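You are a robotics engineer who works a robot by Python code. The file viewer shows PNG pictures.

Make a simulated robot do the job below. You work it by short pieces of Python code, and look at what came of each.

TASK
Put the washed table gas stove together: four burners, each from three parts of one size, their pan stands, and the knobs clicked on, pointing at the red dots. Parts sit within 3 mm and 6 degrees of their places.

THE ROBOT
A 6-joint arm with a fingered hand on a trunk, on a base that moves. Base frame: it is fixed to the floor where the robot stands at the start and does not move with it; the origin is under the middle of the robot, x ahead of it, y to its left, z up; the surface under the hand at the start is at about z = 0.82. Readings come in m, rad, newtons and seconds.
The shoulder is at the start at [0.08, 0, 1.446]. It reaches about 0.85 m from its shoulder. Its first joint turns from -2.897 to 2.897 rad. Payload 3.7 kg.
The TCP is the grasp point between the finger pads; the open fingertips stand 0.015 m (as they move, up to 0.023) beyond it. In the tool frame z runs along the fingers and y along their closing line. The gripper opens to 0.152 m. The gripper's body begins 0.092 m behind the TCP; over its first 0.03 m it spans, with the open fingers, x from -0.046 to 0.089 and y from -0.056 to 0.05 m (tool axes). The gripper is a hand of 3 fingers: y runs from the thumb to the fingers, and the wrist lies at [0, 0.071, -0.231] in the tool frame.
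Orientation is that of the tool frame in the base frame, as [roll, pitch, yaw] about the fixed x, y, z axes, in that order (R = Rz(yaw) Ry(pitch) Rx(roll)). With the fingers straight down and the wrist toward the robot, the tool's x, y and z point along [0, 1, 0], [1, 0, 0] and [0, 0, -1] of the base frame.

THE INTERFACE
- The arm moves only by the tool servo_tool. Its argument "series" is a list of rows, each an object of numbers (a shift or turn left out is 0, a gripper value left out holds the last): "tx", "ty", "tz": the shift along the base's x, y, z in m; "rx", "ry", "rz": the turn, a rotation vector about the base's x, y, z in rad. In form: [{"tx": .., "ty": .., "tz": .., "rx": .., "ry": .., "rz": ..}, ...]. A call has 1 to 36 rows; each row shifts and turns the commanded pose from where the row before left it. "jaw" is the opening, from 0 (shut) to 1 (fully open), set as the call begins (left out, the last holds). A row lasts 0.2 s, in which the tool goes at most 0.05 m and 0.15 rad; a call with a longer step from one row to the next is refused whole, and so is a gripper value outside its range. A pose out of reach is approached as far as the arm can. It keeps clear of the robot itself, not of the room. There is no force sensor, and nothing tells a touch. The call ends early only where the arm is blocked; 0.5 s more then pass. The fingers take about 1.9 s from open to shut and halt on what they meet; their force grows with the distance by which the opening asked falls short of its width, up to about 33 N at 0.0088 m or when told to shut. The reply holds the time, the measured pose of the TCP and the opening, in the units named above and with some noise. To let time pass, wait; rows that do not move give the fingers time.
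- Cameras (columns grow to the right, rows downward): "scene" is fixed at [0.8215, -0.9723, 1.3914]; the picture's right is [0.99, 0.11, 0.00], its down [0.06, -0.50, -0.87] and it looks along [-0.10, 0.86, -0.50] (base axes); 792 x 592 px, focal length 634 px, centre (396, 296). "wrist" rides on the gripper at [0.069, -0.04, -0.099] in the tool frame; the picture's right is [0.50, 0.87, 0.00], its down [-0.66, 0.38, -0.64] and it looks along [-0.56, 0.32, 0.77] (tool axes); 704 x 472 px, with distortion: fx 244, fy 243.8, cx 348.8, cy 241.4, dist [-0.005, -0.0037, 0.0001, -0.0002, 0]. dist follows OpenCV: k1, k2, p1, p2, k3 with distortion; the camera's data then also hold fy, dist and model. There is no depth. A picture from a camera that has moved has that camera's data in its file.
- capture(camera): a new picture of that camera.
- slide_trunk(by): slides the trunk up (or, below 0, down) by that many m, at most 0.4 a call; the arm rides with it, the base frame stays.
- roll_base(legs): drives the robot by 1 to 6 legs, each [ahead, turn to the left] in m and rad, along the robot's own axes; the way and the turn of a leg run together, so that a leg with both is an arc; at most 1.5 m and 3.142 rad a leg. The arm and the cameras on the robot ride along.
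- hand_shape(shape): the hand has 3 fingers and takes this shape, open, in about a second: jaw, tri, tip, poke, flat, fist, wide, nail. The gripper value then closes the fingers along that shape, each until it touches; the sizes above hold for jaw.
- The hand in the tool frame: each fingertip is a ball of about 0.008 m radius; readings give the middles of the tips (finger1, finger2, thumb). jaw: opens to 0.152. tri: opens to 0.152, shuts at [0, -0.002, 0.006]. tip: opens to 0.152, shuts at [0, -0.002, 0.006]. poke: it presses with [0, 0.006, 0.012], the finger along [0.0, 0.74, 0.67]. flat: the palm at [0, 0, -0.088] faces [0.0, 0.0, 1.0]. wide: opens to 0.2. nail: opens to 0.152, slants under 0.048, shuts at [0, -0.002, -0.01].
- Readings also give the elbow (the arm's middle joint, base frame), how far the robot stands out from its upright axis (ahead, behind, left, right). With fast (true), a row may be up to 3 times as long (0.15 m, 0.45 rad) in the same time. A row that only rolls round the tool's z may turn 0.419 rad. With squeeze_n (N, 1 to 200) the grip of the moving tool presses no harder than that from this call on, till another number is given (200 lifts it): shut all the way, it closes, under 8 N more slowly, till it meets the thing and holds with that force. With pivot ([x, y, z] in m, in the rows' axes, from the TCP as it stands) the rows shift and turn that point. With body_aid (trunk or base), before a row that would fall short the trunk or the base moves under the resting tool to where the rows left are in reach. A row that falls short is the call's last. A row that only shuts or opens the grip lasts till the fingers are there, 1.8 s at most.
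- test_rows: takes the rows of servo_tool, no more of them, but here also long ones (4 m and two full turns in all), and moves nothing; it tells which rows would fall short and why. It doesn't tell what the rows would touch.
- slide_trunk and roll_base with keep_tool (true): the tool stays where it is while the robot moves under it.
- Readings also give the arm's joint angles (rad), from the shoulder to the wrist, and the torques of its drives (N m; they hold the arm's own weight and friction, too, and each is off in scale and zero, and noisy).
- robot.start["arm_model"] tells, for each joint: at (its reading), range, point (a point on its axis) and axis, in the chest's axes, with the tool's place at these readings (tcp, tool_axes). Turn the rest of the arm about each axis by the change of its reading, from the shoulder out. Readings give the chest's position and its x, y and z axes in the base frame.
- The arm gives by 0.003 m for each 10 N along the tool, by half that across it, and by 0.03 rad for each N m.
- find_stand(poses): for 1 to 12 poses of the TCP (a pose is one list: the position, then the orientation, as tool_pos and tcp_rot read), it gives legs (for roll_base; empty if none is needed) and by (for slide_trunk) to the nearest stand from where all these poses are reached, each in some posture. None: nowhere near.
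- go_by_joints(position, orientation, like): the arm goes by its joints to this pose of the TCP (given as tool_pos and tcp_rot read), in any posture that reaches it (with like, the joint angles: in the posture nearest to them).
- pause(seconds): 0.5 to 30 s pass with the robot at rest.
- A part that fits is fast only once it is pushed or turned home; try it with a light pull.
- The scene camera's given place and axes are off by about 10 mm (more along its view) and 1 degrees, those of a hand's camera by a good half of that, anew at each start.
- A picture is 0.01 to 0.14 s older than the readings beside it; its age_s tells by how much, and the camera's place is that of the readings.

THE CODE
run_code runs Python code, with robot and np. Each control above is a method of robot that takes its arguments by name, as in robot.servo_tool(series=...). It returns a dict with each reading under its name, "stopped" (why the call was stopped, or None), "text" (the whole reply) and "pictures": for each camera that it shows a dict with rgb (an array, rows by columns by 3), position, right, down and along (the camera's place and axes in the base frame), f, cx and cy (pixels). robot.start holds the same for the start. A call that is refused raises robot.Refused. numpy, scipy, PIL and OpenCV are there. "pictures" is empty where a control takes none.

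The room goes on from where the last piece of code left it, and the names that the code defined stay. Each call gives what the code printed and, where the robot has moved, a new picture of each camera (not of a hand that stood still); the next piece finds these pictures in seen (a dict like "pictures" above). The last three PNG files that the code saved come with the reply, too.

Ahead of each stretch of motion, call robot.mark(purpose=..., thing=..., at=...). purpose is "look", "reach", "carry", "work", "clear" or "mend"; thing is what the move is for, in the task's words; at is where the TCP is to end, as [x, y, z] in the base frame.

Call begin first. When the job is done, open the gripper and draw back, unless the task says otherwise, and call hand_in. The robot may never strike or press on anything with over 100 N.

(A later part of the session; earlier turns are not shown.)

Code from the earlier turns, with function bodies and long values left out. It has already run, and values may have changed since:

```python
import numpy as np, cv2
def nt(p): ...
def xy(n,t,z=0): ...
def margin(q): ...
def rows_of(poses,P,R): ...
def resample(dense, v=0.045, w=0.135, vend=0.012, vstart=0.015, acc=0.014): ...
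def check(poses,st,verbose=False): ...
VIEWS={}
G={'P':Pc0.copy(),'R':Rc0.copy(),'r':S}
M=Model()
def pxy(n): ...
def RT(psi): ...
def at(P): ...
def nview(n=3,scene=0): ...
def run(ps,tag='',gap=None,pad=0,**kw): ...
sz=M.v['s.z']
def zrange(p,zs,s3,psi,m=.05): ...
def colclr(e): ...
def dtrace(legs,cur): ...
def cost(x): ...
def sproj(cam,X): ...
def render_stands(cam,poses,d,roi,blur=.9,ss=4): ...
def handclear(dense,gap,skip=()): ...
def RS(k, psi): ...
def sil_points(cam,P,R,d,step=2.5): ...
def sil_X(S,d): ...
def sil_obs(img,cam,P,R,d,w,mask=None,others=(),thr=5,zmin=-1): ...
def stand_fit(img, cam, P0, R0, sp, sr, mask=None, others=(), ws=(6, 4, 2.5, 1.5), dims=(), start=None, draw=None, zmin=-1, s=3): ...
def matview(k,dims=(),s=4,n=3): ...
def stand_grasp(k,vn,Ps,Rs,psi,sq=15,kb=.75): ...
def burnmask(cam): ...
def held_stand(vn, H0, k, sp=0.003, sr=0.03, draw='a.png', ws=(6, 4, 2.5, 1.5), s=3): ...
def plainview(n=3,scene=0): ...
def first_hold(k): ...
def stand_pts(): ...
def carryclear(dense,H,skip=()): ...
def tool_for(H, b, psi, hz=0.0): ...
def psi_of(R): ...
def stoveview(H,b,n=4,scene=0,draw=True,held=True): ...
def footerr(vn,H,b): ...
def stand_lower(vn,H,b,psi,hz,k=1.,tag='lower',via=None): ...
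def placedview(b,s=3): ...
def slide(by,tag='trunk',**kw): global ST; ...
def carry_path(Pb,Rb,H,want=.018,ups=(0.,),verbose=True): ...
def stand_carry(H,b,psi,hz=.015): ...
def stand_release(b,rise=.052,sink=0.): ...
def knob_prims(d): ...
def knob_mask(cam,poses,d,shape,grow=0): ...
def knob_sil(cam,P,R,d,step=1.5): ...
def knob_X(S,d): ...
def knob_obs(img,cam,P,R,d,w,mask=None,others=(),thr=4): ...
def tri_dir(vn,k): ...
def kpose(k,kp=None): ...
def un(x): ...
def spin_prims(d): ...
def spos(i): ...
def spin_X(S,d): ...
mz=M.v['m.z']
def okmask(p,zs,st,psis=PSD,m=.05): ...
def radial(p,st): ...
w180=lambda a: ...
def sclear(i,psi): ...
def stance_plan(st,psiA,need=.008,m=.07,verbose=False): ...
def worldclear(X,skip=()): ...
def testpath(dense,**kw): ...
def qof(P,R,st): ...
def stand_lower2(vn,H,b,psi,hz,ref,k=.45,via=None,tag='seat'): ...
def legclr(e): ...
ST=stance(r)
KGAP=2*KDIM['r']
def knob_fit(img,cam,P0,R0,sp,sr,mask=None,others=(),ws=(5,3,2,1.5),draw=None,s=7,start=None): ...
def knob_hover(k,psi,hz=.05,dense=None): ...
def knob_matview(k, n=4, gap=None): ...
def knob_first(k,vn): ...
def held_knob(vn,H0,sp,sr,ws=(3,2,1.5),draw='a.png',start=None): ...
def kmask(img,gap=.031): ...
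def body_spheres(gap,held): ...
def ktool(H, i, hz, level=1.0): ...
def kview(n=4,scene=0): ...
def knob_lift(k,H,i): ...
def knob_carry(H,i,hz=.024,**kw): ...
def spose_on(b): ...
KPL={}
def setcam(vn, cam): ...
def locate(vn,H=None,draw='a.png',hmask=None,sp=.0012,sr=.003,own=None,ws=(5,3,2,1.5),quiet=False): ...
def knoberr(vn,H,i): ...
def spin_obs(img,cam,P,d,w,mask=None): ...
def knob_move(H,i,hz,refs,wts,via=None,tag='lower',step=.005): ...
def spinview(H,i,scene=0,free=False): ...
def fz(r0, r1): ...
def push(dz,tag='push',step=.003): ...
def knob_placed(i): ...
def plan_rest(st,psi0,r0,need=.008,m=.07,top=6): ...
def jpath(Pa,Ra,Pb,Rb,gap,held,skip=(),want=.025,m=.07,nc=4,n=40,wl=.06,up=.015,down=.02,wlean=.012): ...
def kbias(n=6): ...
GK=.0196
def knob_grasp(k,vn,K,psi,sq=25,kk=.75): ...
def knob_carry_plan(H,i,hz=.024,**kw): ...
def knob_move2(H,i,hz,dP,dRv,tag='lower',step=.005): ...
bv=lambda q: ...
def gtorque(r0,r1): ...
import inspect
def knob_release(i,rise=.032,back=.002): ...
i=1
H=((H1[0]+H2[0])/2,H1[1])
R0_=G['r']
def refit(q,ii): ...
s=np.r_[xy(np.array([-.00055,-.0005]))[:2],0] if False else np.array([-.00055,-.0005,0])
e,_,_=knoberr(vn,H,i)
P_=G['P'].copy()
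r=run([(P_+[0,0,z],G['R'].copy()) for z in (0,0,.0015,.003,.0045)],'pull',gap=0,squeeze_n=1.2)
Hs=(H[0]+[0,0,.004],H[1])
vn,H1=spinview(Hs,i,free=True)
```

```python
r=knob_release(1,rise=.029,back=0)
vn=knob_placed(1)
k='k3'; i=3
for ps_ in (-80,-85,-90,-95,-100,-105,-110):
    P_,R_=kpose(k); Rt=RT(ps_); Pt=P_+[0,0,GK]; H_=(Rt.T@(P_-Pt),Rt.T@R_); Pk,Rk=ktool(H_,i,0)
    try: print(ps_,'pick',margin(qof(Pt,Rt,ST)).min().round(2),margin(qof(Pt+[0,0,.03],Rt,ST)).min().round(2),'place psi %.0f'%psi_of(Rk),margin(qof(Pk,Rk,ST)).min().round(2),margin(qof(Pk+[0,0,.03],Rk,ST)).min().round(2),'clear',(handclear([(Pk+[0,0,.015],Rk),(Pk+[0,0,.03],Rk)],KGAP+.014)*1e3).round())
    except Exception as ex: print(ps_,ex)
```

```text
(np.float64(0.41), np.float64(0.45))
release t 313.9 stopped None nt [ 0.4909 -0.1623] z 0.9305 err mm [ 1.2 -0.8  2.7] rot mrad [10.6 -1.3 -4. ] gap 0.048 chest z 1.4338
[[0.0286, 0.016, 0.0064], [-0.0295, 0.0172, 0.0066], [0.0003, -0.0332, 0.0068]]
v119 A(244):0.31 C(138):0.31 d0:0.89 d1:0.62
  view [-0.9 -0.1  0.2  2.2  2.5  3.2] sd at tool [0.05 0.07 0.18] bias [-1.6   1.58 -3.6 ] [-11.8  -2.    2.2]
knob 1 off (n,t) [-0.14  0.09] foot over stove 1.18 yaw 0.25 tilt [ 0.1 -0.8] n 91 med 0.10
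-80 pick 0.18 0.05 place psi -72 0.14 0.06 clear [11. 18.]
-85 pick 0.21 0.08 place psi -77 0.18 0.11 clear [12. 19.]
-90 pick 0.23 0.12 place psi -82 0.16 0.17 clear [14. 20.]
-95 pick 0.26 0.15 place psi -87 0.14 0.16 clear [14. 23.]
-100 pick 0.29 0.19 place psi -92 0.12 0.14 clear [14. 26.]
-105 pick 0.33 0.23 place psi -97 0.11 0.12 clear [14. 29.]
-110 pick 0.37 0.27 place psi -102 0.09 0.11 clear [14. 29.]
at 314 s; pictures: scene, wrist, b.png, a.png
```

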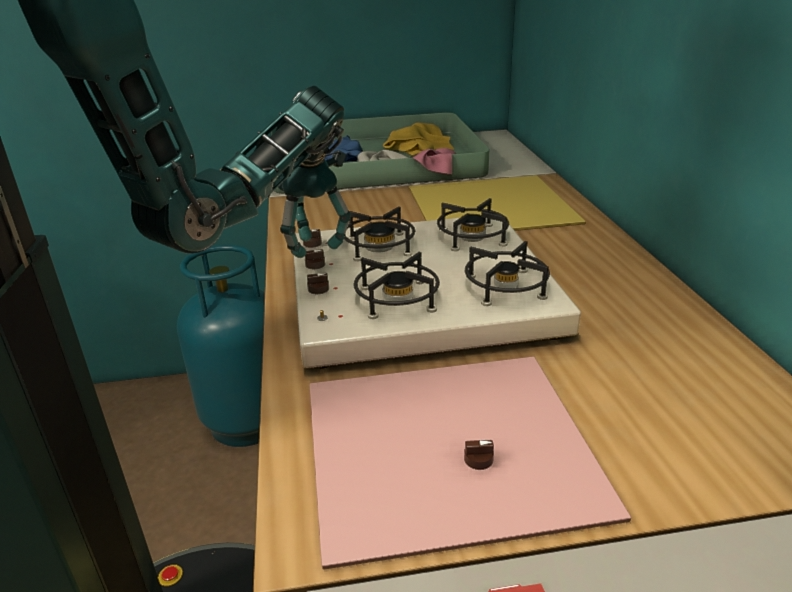

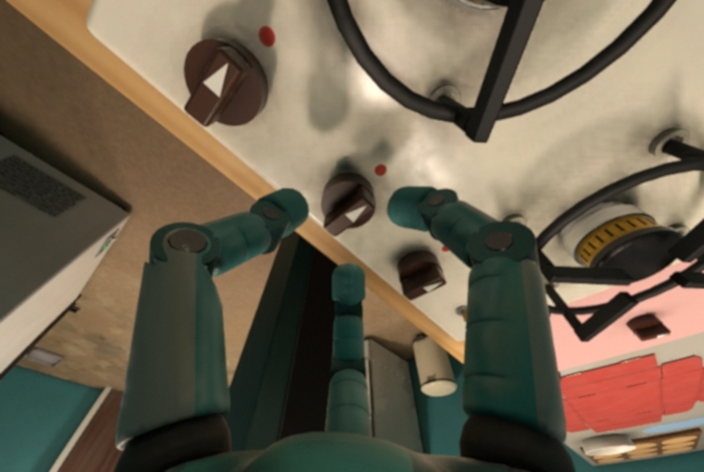

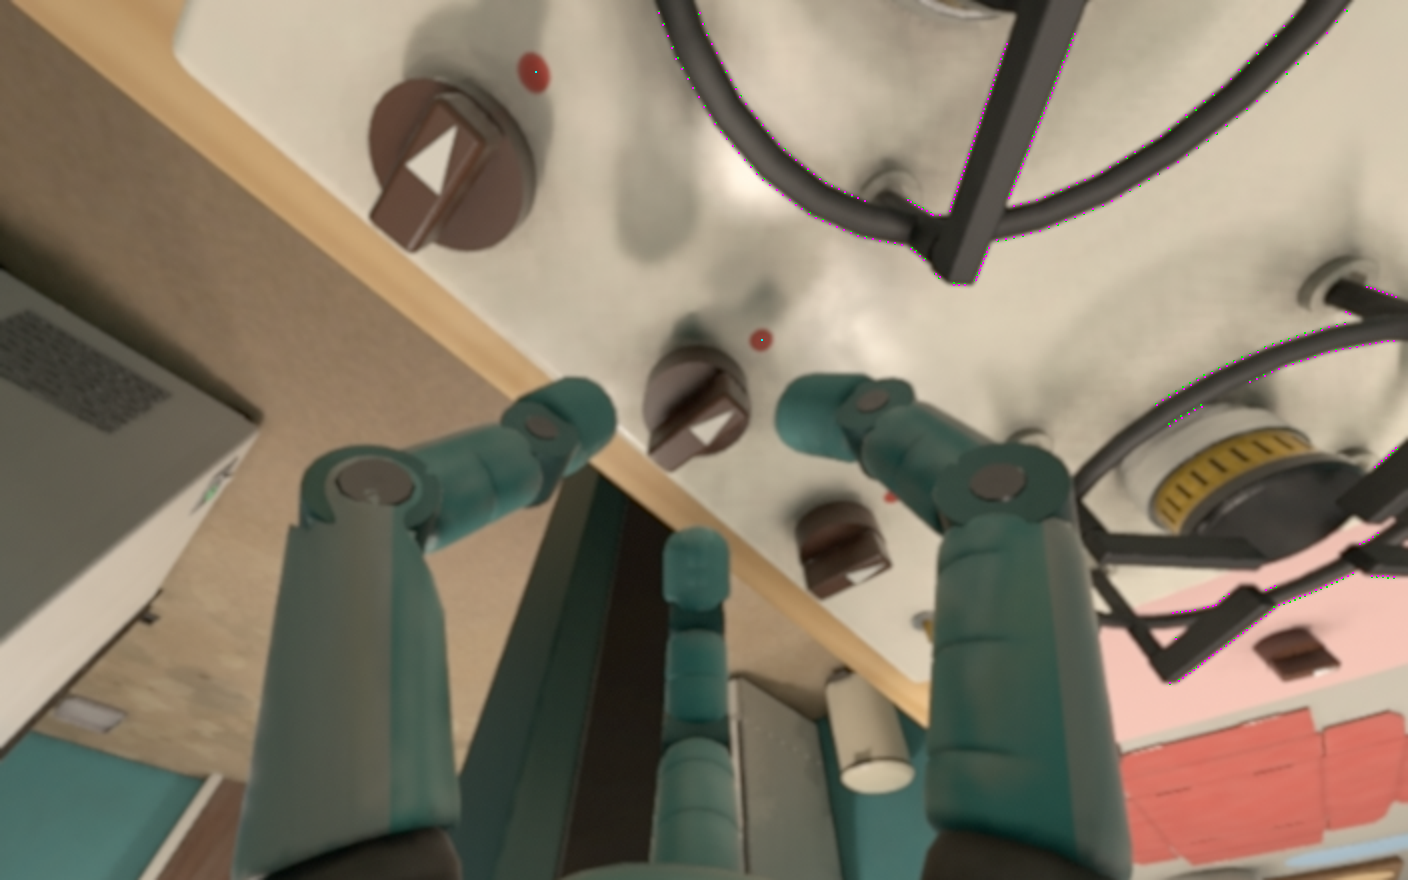

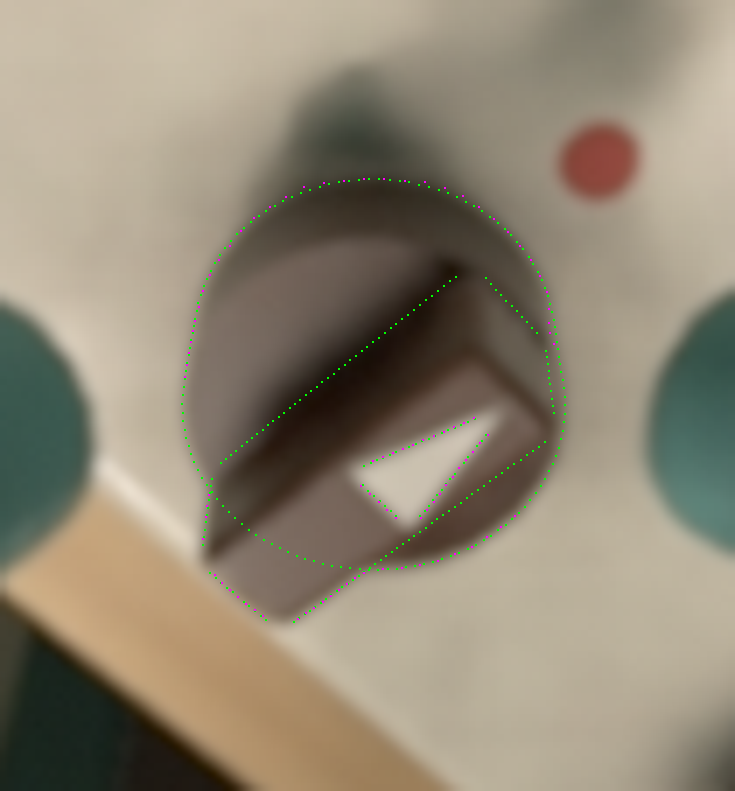

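```python
k='k3'; psi=-93; i=3
dP,_=kbias(); print(dP*1e3)
Ph=pxy(k)+[0,0,mz+.05]+dP*[.5,.5,1]
d=jpath(G['P'],G['R'],Ph,RT(psi),KGAP+.015,False); ps=resample(d,vend=.006)
print(len(ps),check(ps,ST),robot.test_rows(series=rows_of(ps,G['P'],G['R']))['text'][:80])
print([round(psi_of(R_)) for _,R_ in ps]); print([round(float(np.degrees(np.arccos(-R_[2,2])))) for _,R_ in ps])
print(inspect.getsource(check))
```

```text
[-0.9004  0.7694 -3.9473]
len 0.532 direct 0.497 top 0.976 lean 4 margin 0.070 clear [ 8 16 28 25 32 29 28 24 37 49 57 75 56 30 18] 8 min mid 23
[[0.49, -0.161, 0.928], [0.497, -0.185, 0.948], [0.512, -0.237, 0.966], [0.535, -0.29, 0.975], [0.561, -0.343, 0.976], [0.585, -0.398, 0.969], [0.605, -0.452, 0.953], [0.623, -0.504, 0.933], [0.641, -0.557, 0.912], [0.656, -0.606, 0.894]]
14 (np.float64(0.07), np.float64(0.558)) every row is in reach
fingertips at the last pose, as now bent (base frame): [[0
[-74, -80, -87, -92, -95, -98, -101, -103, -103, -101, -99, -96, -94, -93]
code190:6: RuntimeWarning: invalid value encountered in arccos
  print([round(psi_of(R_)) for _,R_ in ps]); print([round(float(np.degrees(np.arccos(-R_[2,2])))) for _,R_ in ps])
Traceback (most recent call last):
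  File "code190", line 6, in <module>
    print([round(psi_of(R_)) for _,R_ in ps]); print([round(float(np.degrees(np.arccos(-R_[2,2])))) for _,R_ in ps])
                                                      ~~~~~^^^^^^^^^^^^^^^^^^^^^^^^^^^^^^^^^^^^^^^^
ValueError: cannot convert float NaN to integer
at 314 s; pictures: scene, wrist
```

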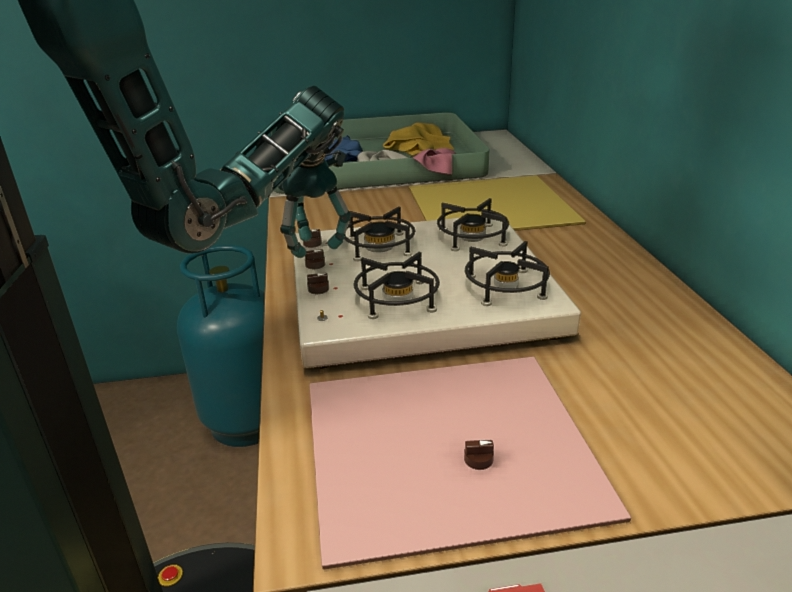

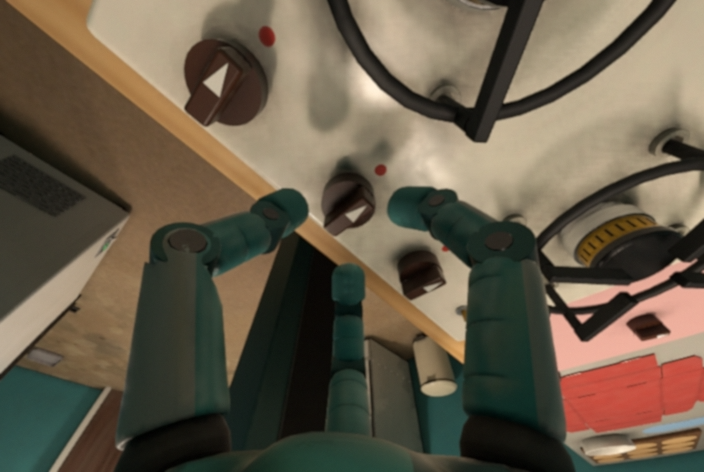

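```python
pp=[(G['P'],G['R'])]+ps
dd=[(a[0]*(1-f)+b[0]*f,a[1] if f<.5 else b[1]) for a,b in zip(pp[:-1],pp[1:]) for f in (.25,.5,.75,1)]
cl=handclear(dd,KGAP+.015); print((cl*1e3).round()); assert cl[2:-4].min()>.012
robot.mark(purpose='reach',thing='knob',at=at(Ph-[0,0,.05-GK]))
r=run(ps,'hover',gap=KGAP+.015); print(r['fingertips'])
vn,K=knob_matview(k)
```

```text
[11. 11. 14. 17. 19. 22. 25. 29. 31. 30. 26. 24. 23. 27. 33. 37. 33. 29. 26. 25. 25. 27. 31. 27. 24. 23. 25. 29. 35. 39. 41. 45. 50. 52. 53. 56. 59. 64. 70.
 75. 77. 70. 61. 52. 44. 38. 31. 26. 23. 20. 18. 16. 14. 12. 10.  9.]
hover t 317.2 stopped None nt [ 0.6601 -0.6266] z 0.8743 err mm [ 0.7 -1.5  2.2] rot mrad [ 0.8 -0.8 -6.5] gap 0.0494 chest z 1.4338
[[0.0292, 0.0175, 0.007], [-0.0295, 0.0172, 0.0066], [-0.0007, -0.0343, 0.006]]
v120 k3 shift [ 0.16 -0.33  0.96] rot [ 0.22 -0.    0.37] n 86 med 0.10 sd [0.24 0.2  0.43 0.19 0.2  0.33]
knob - tool [ -0.6   0.7 -49.7] bias [-1.2  1.4 -4.6] [-2.2  1.7  4. ]
at 317 s; pictures: scene, wrist, a.png
```

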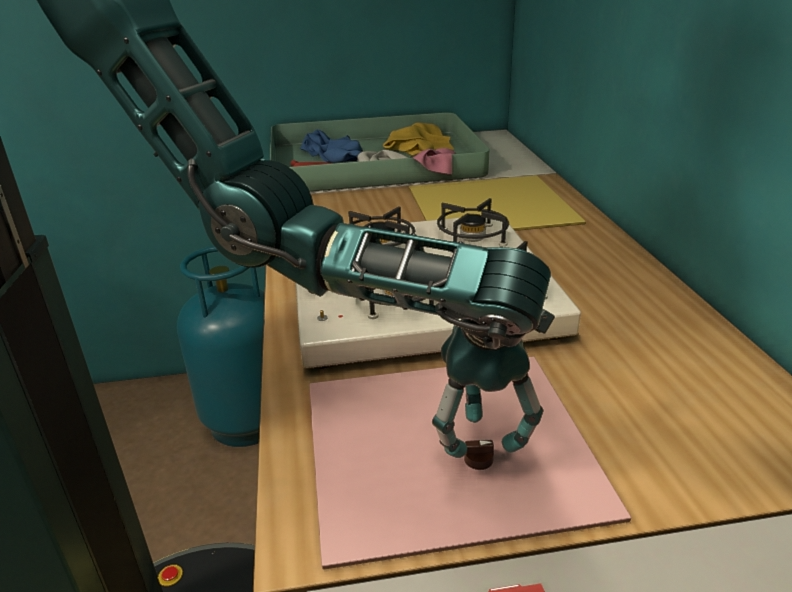

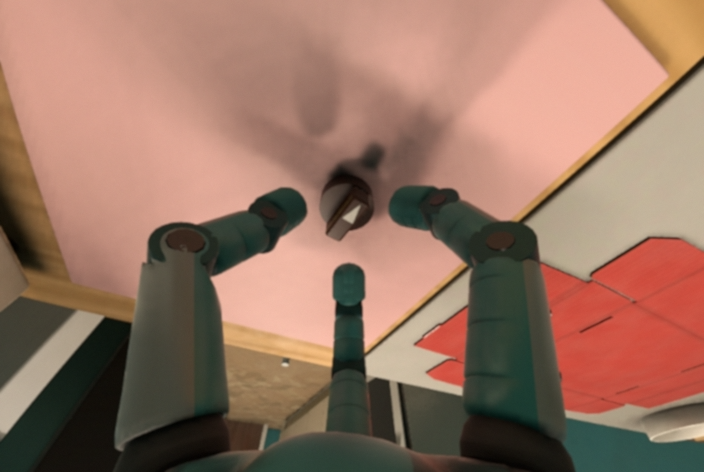

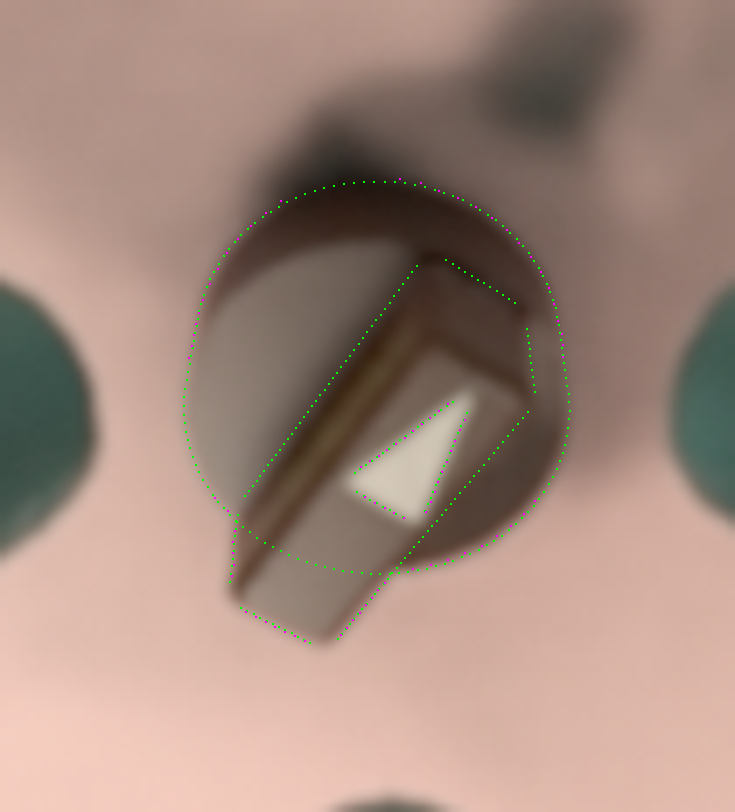

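```python
r=knob_grasp(k,vn,(K[0]-[0,0,.0008],K[1]),psi)
vn=nview(4,0); H=knob_first(k,vn); G['loaded'].add(vn)
```

```text
clear [32. 30. 29. 27. 24. 22. 19. 15. 11.  6.  2.]
4 (np.float64(0.174), np.float64(0.576))
down t 318.4 stopped None nt [ 0.6611 -0.6236] z 0.8448 err mm [1.4 1.  2.4] rot mrad [  3.9  -1.4 -10.7] gap 0.0494 chest z 1.4338
shut t 319.6 stopped None nt [ 0.661  -0.6236] z 0.8445 err mm [1.3 1.  2.1] rot mrad [  3.9  -1.4 -10.7] gap 0.0292 chest z 1.4338
[[0.0197, 0.0122, 0.0063], [-0.0183, 0.011, 0.0058], [-0.0002, -0.0205, 0.0049]]
mat dz 0.00 foot by mat 18.64
v121 held [ 1.33  1.19 17.69] moved [ 1.33  1.19 -0.95] [ 0.05  0.63 -0.04] tilt in hand [-0.58  0.03] n 62 med 0.06 sd [0.52 0.37 0.6  0.34 0.48 0.46] tips [1.  1.2]
v121 held [ 0.6   1.63 18.47] moved [ 0.6   1.63 -0.18] [-0.14  0.31  0.39] tilt in hand [-0.26 -0.16] n 61 med 0.08 sd [0.3  0.18 0.27 0.26 0.4  0.36] tips [1.  1.2]
at 320 s; pictures: scene, wrist, b.png, a.png
```

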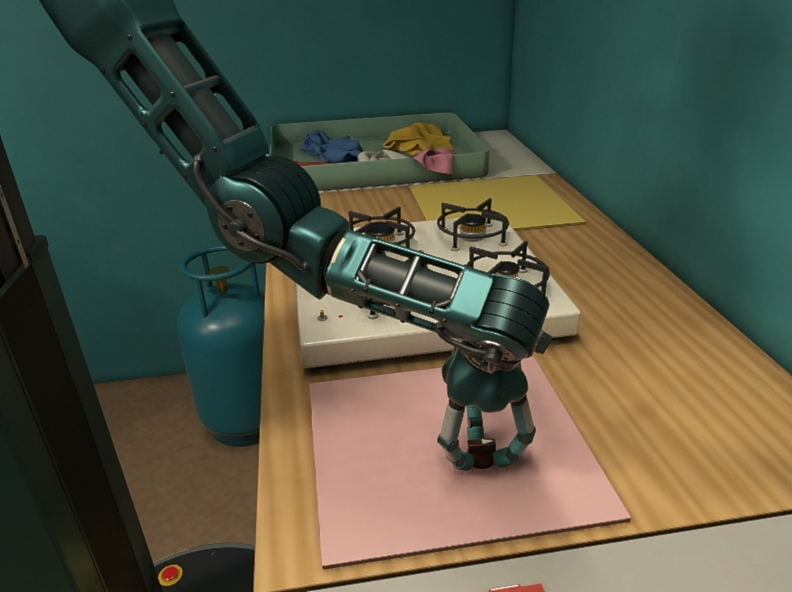

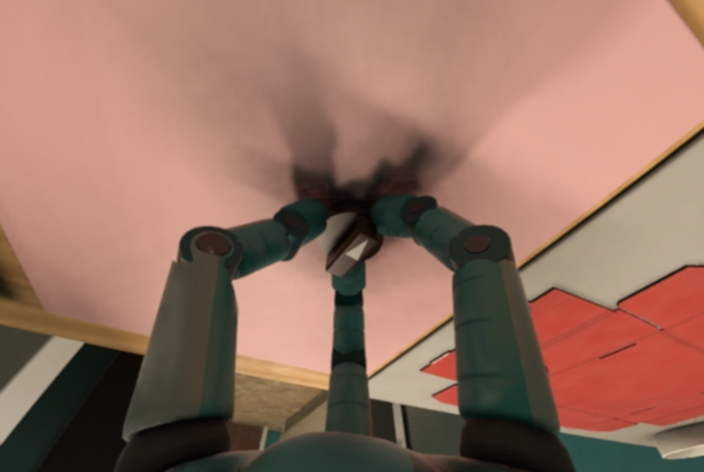

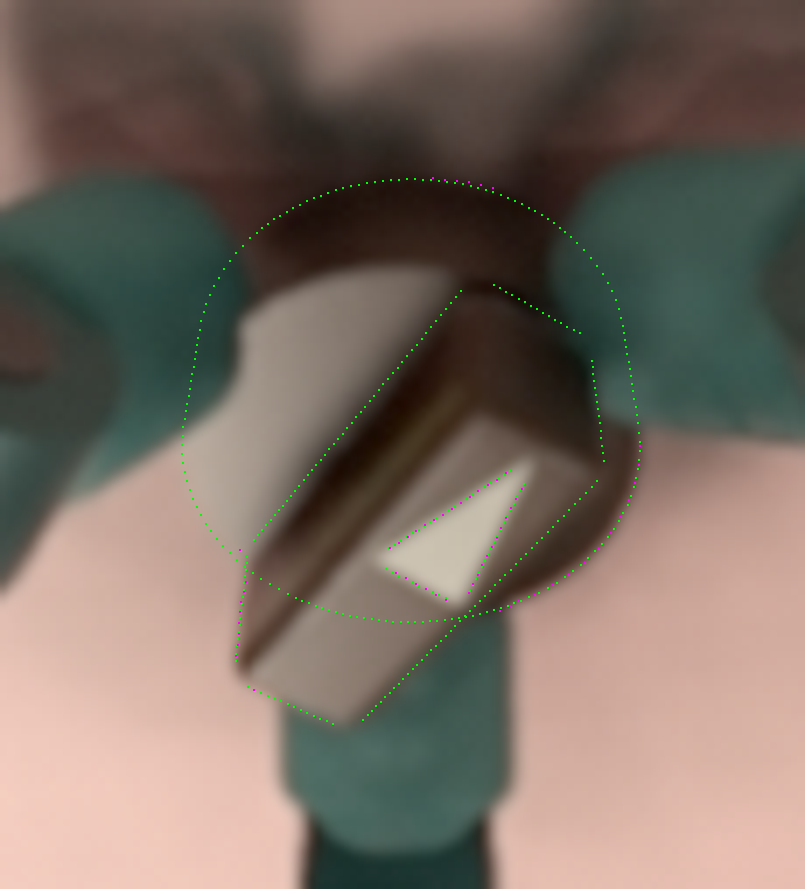

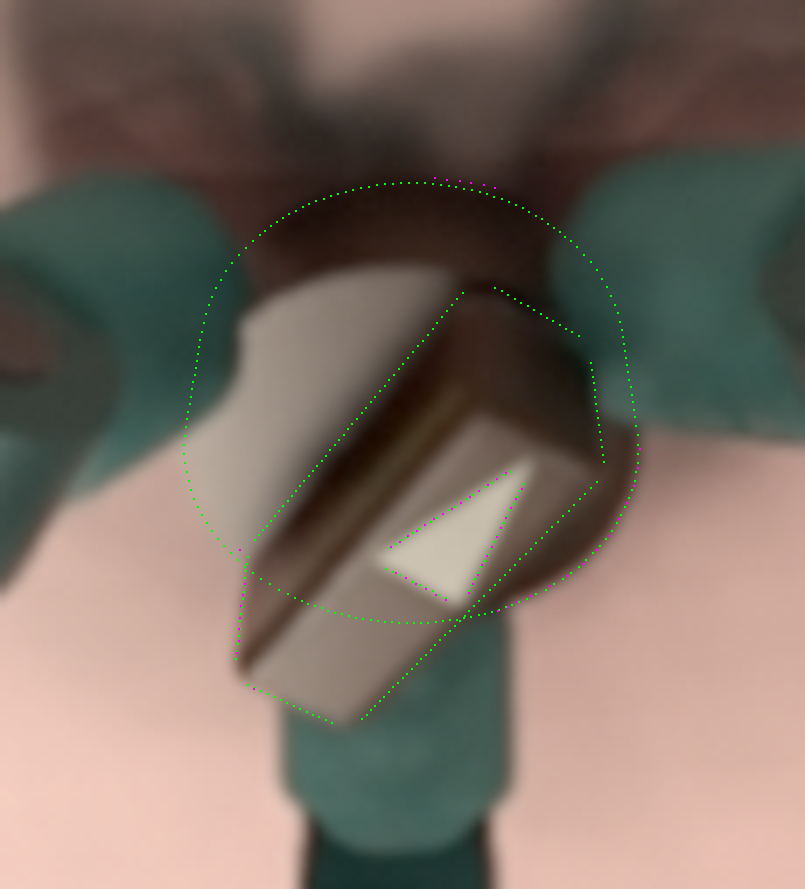

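```python
H0k=H
H=knob_lift(k,H,i)
ps=knob_carry_plan(H,i,hz=.022)
print([round(psi_of(R_)) for _,R_ in ps])
pp=[(G['P'],G['R'])]+ps; F=body_spheres(KGAP,True)
print(np.array([(worldclear(F[:,:3]@(a[1] if f<.5 else b[1]).T+a[0]*(1-f)+b[0]*f)-F[:,3]).min()*1e3 for a,b in zip(pp[:-1],pp[1:]) for f in (.33,.66,1)]).round())
```

```text
lift t 320.6 stopped None nt [ 0.6593 -0.6231] z 0.8645 err mm [-0.5  1.   2.1] rot mrad [ 4.6 -0.2 -9.7] gap 0.0294 chest z 1.4338
[[0.0197, 0.0122, 0.0063], [-0.0183, 0.011, 0.0058], [-0.0002, -0.0205, 0.0049]]
v122 held [ 1.08  1.68 18.1 ] moved [ 0.49  0.05 -0.37] [ 0.45  0.42 -0.14] tilt in hand [-0.68  0.29] n 91 med 0.09 sd [0.19 0.13 0.24 0.23 0.35 0.34] tips [1.  1.2]
psi -85.50700360443052
len 0.354 direct 0.335 top 0.933 lean 1 margin 0.070 clear [16 28 35 41 47 54 61 49 35 25 25 26 28 21 16] 3 min mid 24
[[0.659, -0.624, 0.862], [0.652, -0.61, 0.878], [0.635, -0.579, 0.887], [0.615, -0.547, 0.897], [0.596, -0.514, 0.907], [0.576, -0.481, 0.917], [0.556, -0.448, 0.924], [0.536, -0.415, 0.929], [0.516, -0.382, 0.932], [0.498, -0.352, 0.932]]
12 (np.float64(0.071), np.float64(0.55)) every row is in reach
fingertips at the last pose, as now be
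[-93, -95, -96, -98, -98, -97, -95, -93, -90, -87, -86, -86]
[20. 25. 29. 31. 34. 37. 40. 42. 45. 48. 51. 54. 57. 60. 56. 49. 43. 37. 30. 26. 25. 25. 25. 24. 26. 28. 28. 24. 21. 20. 18. 15. 12. 10.  7.  4.]
at 321 s; pictures: scene, wrist, c.png
```

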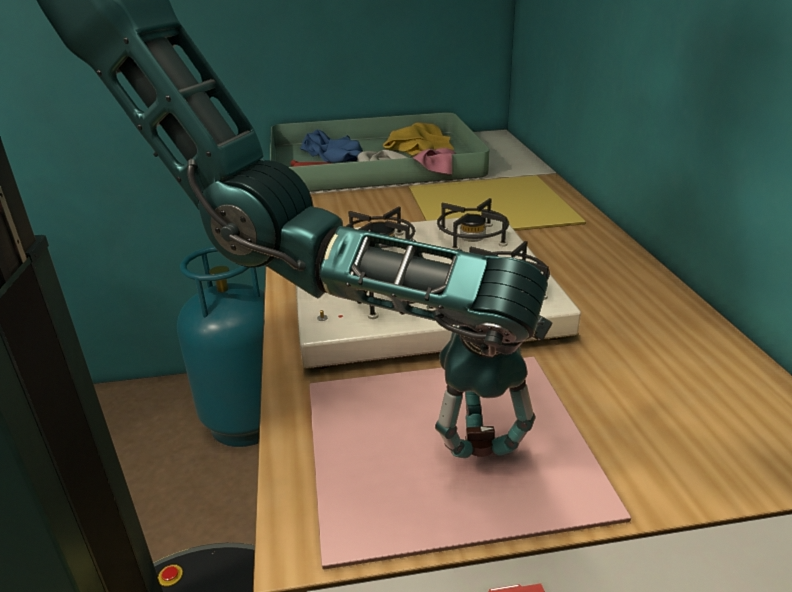

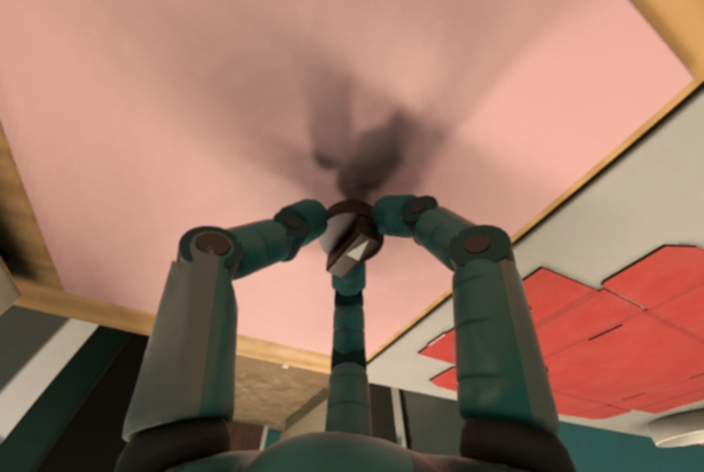

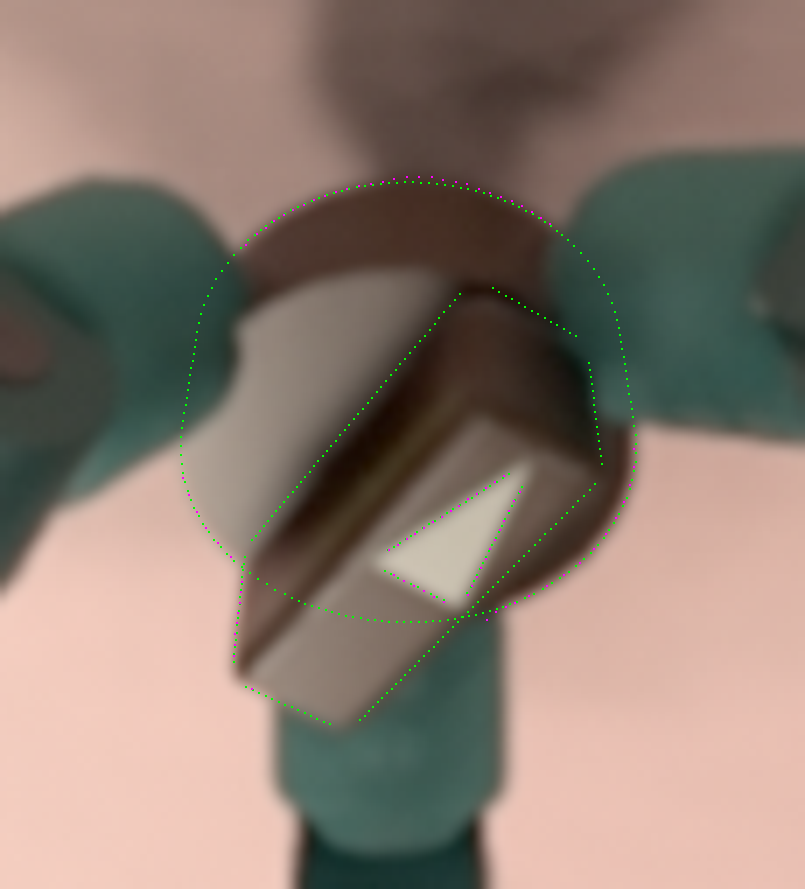

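```python
r=run(ps,'carry'); print(r['fingertips'])
vn,H1=spinview(H,i); KV0=[vn]
H2=held_knob(vn,H1,.002,[.05,.05,.1],draw=None)
p=VIEWS[vn]; cam=M.cam(vn)
for j in (1,2):
    P,R,inf=knob_fit(p['f32'],cam,KPL[j][0],KPL[j][1],[.003,.003,.0002],[.004,.004,.1],p['mask']); print('knob',j,(nt(P-spos(j))*1e3).round(2),'%.2f'%((P[2]-sz)*1e3),inf['n'],'%.2f'%inf['med'])
```

```text
carry t 323.5 stopped None nt [ 0.4899 -0.3407] z 0.9185 err mm [-0.2 -1.   2.2] rot mrad [ 4.7 -2.3 -5.3] gap 0.0294 chest z 1.4338
[[0.0197, 0.0122, 0.0063], [-0.0179, 0.0108, 0.0055], [-0.0002, -0.0205, 0.0049]]
v123 held [ 1.37  1.69 18.2 ] moved [0.28 0.02 0.1 ] [-0.34 -0.2   0.26] tilt in hand [-0.48 -0.05] n 84 med 0.13 sd [0.14 0.14 0.21 0.25 0.32 0.72] tips [1.3 1. ]
v123 C(267):0.31 d2:0.19 d3:0.28
  view [ 0.   0.  -0.7 -5.6  3.8  2.3] sd at tool [0.05 0.09 0.23] bias [-0.59 -0.54 -3.77] [-0.1 -1.4  5.1]
  KNOB - spindle (n,t mm) [0.32 0.88] foot over washer 21.67 yaw err -0.29 tilt (n,t) [ 0.08 -0.03]
v123 held [ 1.39  1.73 18.19] moved [ 0.03  0.04 -0.  ] [-0.18  0.02  0.31] tilt in hand [-0.5  -0.24] n 84 med 0.13 sd [0.23 0.27 0.43 0.35 0.52 0.82] tips [1.3 1. ]
knob 1 [ 0.83 -1.38] 1.18 45 0.25
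knob 2 [-0.36  0.16] 1.15 191 0.10
at 323 s; pictures: scene, wrist, a.png, b.png
```

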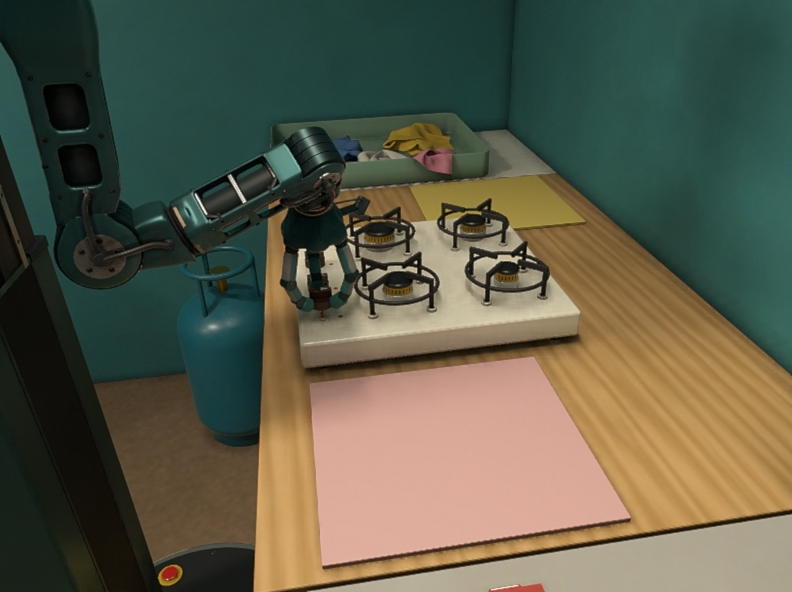

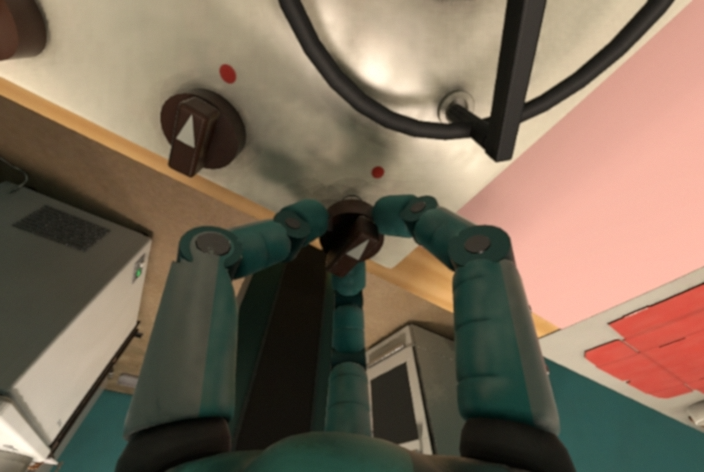

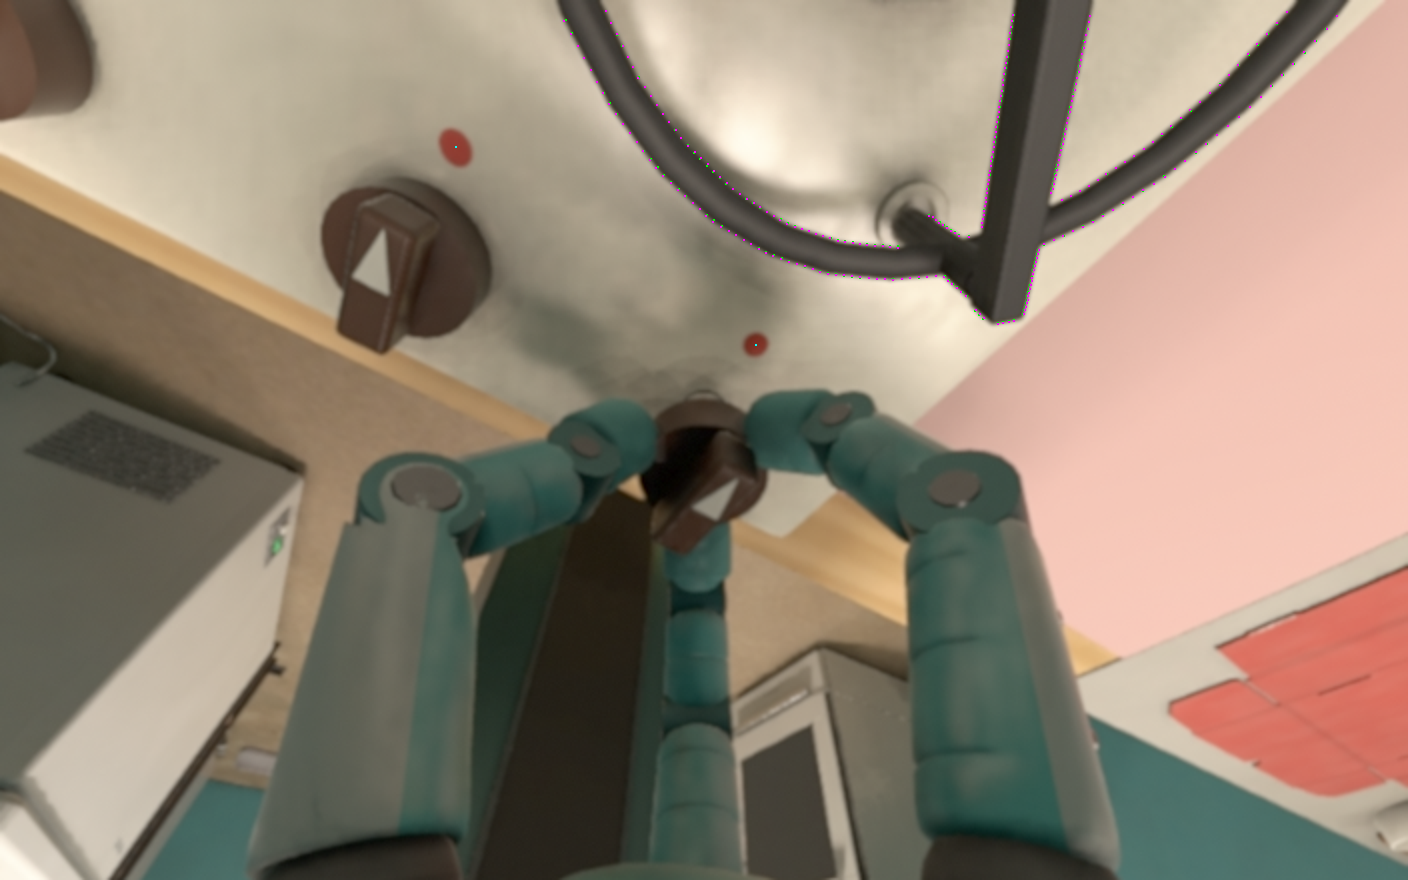

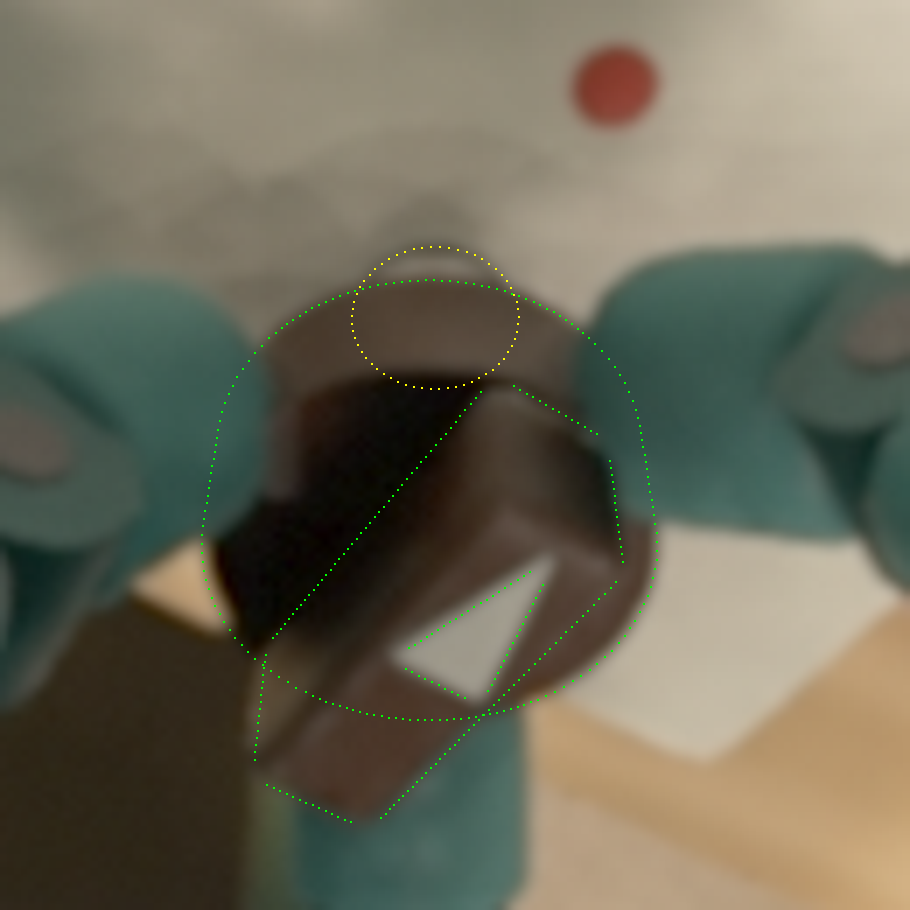

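```python
H=((H1[0]+H2[0])/2,H1[1]); e,_,_=knoberr(vn,H,i)
dv=np.r_[.75*(np.array([-.0002,.00025])-e[:2]),.0135-e[2]]; print(dv*1e3)
P_=G['P'].copy(); R_=G['R'].copy()
r=run([(P_+dv*[.7,.7,.45],R_),(P_+dv*[1,1,.85],R_),(P_+dv,R_)],'lower')
vn,H1=spinview(H,i); KV0.append(vn)
```

```text
KNOB - spindle (n,t mm) [0.62 0.87] foot over washer 21.56 yaw err -0.55 tilt (n,t) [0.25 0.33]
[-0.4039 -0.5722 -8.0627]
lower t 324.6 stopped None nt [ 0.4896 -0.341 ] z 0.9121 err mm [-0.  -0.7  3.9] rot mrad [ 6.7 -1.5 -5.3] gap 0.0294 chest z 1.4338
v124 held [ 1.44  1.74 18.2 ] moved [ 0.06  0.03 -0.  ] [-0.18  0.2   0.11] tilt in hand [-0.68 -0.24] n 92 med 0.12 sd [0.15 0.13 0.2  0.24 0.31 0.67] tips [1.3 1. ]
v124 C(267):0.35 d2:0.27 d3:0.74
  view [-0.3  0.4 -1.4 -4.7  2.4  2.3] sd at tool [0.07 0.08 0.26] bias [-0.65 -0.93 -4.84] [-1.5 -1.   4.8]
  KNOB - spindle (n,t mm) [0.26 0.82] foot over washer 14.57 yaw err -0.54 tilt (n,t) [0.2  0.25]
at 325 s; pictures: scene, wrist, a.png, b.png
```

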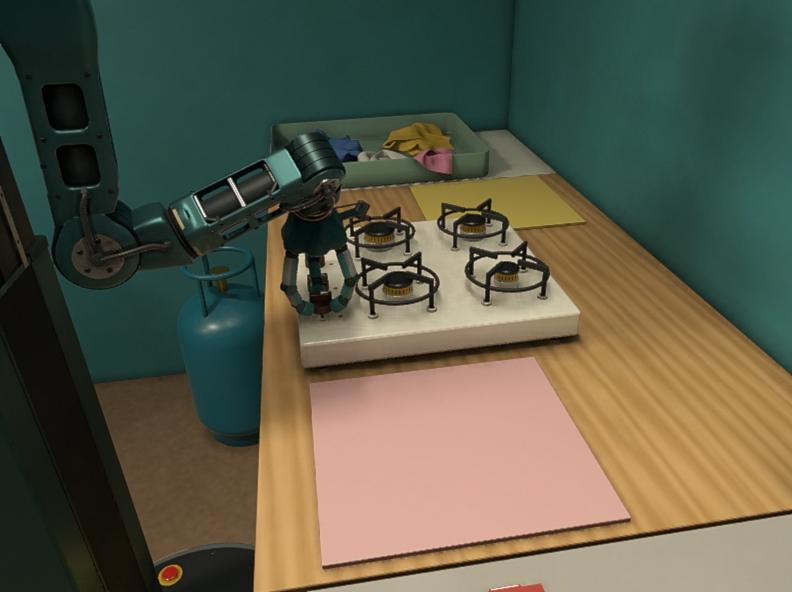

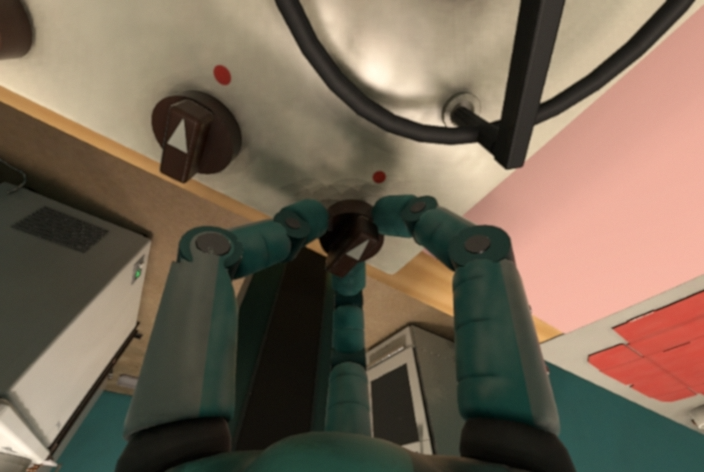

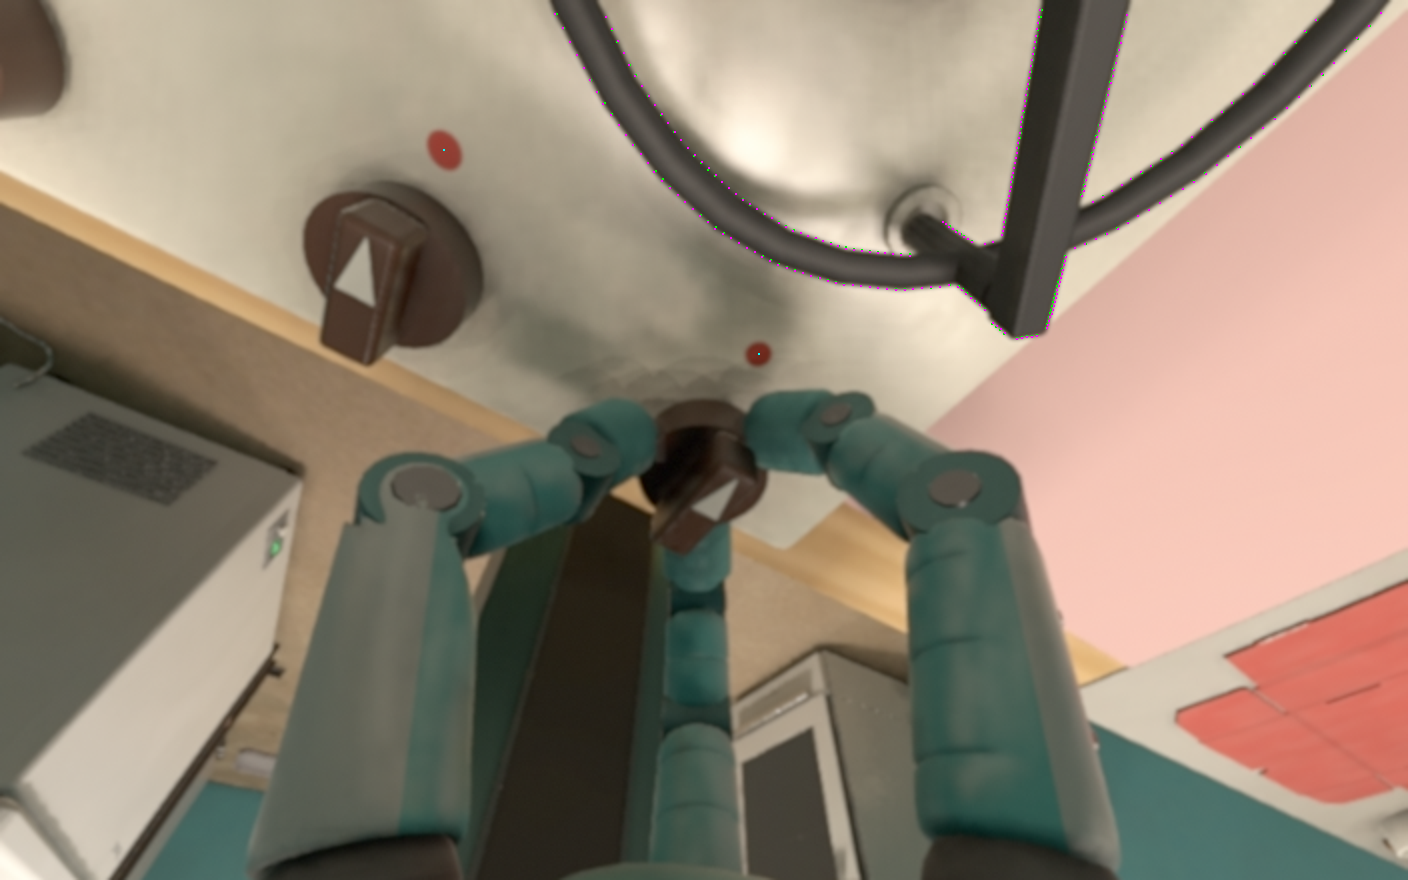

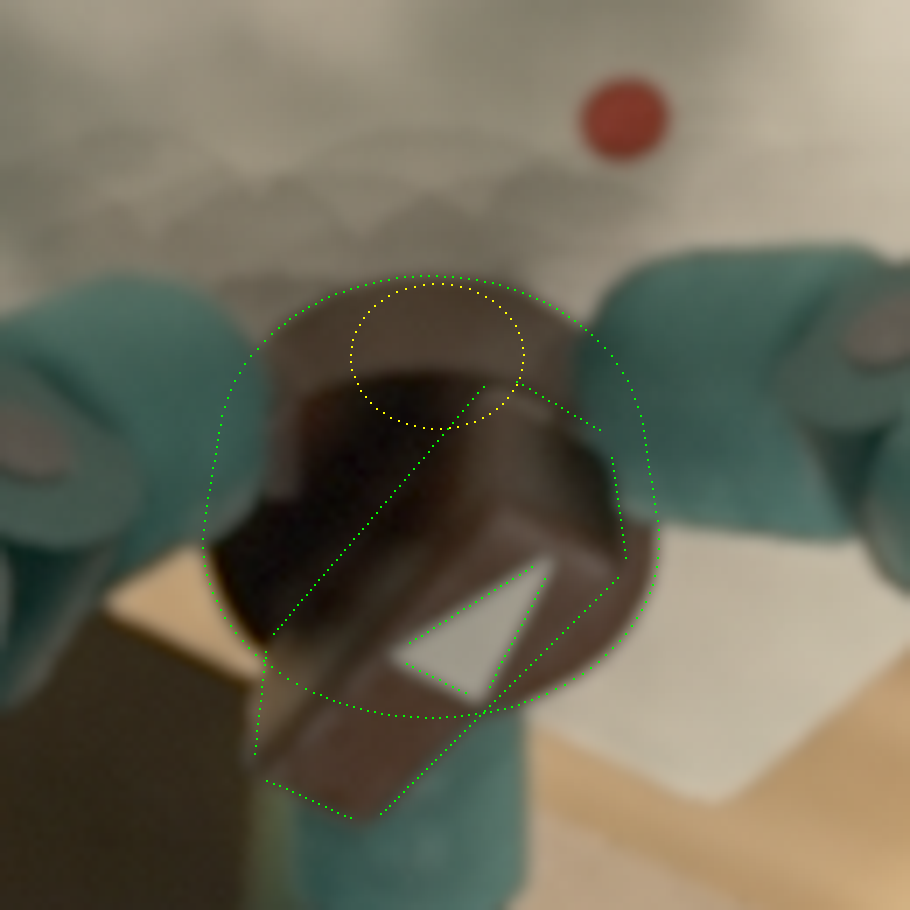

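```python
e,_,_=knoberr(vn,H,i)
R0_=G['r']; robot.mark(purpose='work',thing='knob',at=at(ktool(H,i,0)[0]))
s=np.r_[np.array([-.0002,.0002])-e[:2],0]; print(s*1e3)
P_=G['P'].copy(); R_=G['R'].copy()
r=run([(P_+s+[0,0,z-e[2]],R_) for z in (.0134,.0122,.0096,.007)],'onto')
print('force',*[a.round(1) for a in fz(R0_,G['r'])],G['r']['fingertips'])
vn,H1=spinview(H,i,free=True); G['loaded'].add(vn); e,_,_=knoberr(vn,H,i)
```

```text
KNOB - spindle (n,t mm) [0.26 0.82] foot over washer 14.57 yaw err -0.54 tilt (n,t) [0.2  0.25]
[-0.2077 -0.6597  0.    ]
onto t 325.9 stopped None nt [ 0.4895 -0.3418] z 0.9057 err mm [ 0.3 -1.   5. ] rot mrad [ 6.7 -1.5 -5.3] gap 0.0302 chest z 1.4338
force [0.3 1.  2.2] [-0.1 -0.8 -0.8 -0.4 -0.4  0.1] [[0.0202, 0.0118, 0.0057], [-0.0179, 0.0108, 0.0055], [-0.0002, -0.0205, 0.0049]]
v125 held [ 1.67  1.34 17.75] moved [ 0.29 -0.37 -0.44] [ 0.22  0.43 -0.08] tilt in hand [-0.91  0.17] n 98 med 0.09 sd [0.26 0.19 0.33 0.27 0.45 0.53] tips [1.4 1.1]
v125 C(254):0.44 d2:0.43 d3:0.88
  view [-0.7  0.7 -1.2 -4.7  2.   4. ] sd at tool [0.08 0.08 0.26] bias [-0.9   0.35 -4.37] [-3.6 -0.3  4.7]
  KNOB - spindle (n,t mm) [ 0.01 -0.62] foot over washer 6.97 yaw err -0.46 tilt (n,t) [-0.28 -0.1 ]
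  KNOB - spindle (n,t mm) [-0.26 -1.01] foot over washer 6.53 yaw err -0.53 tilt (n,t) [0.13 0.15]
at 326 s; pictures: scene, wrist, a.png, b.png
```

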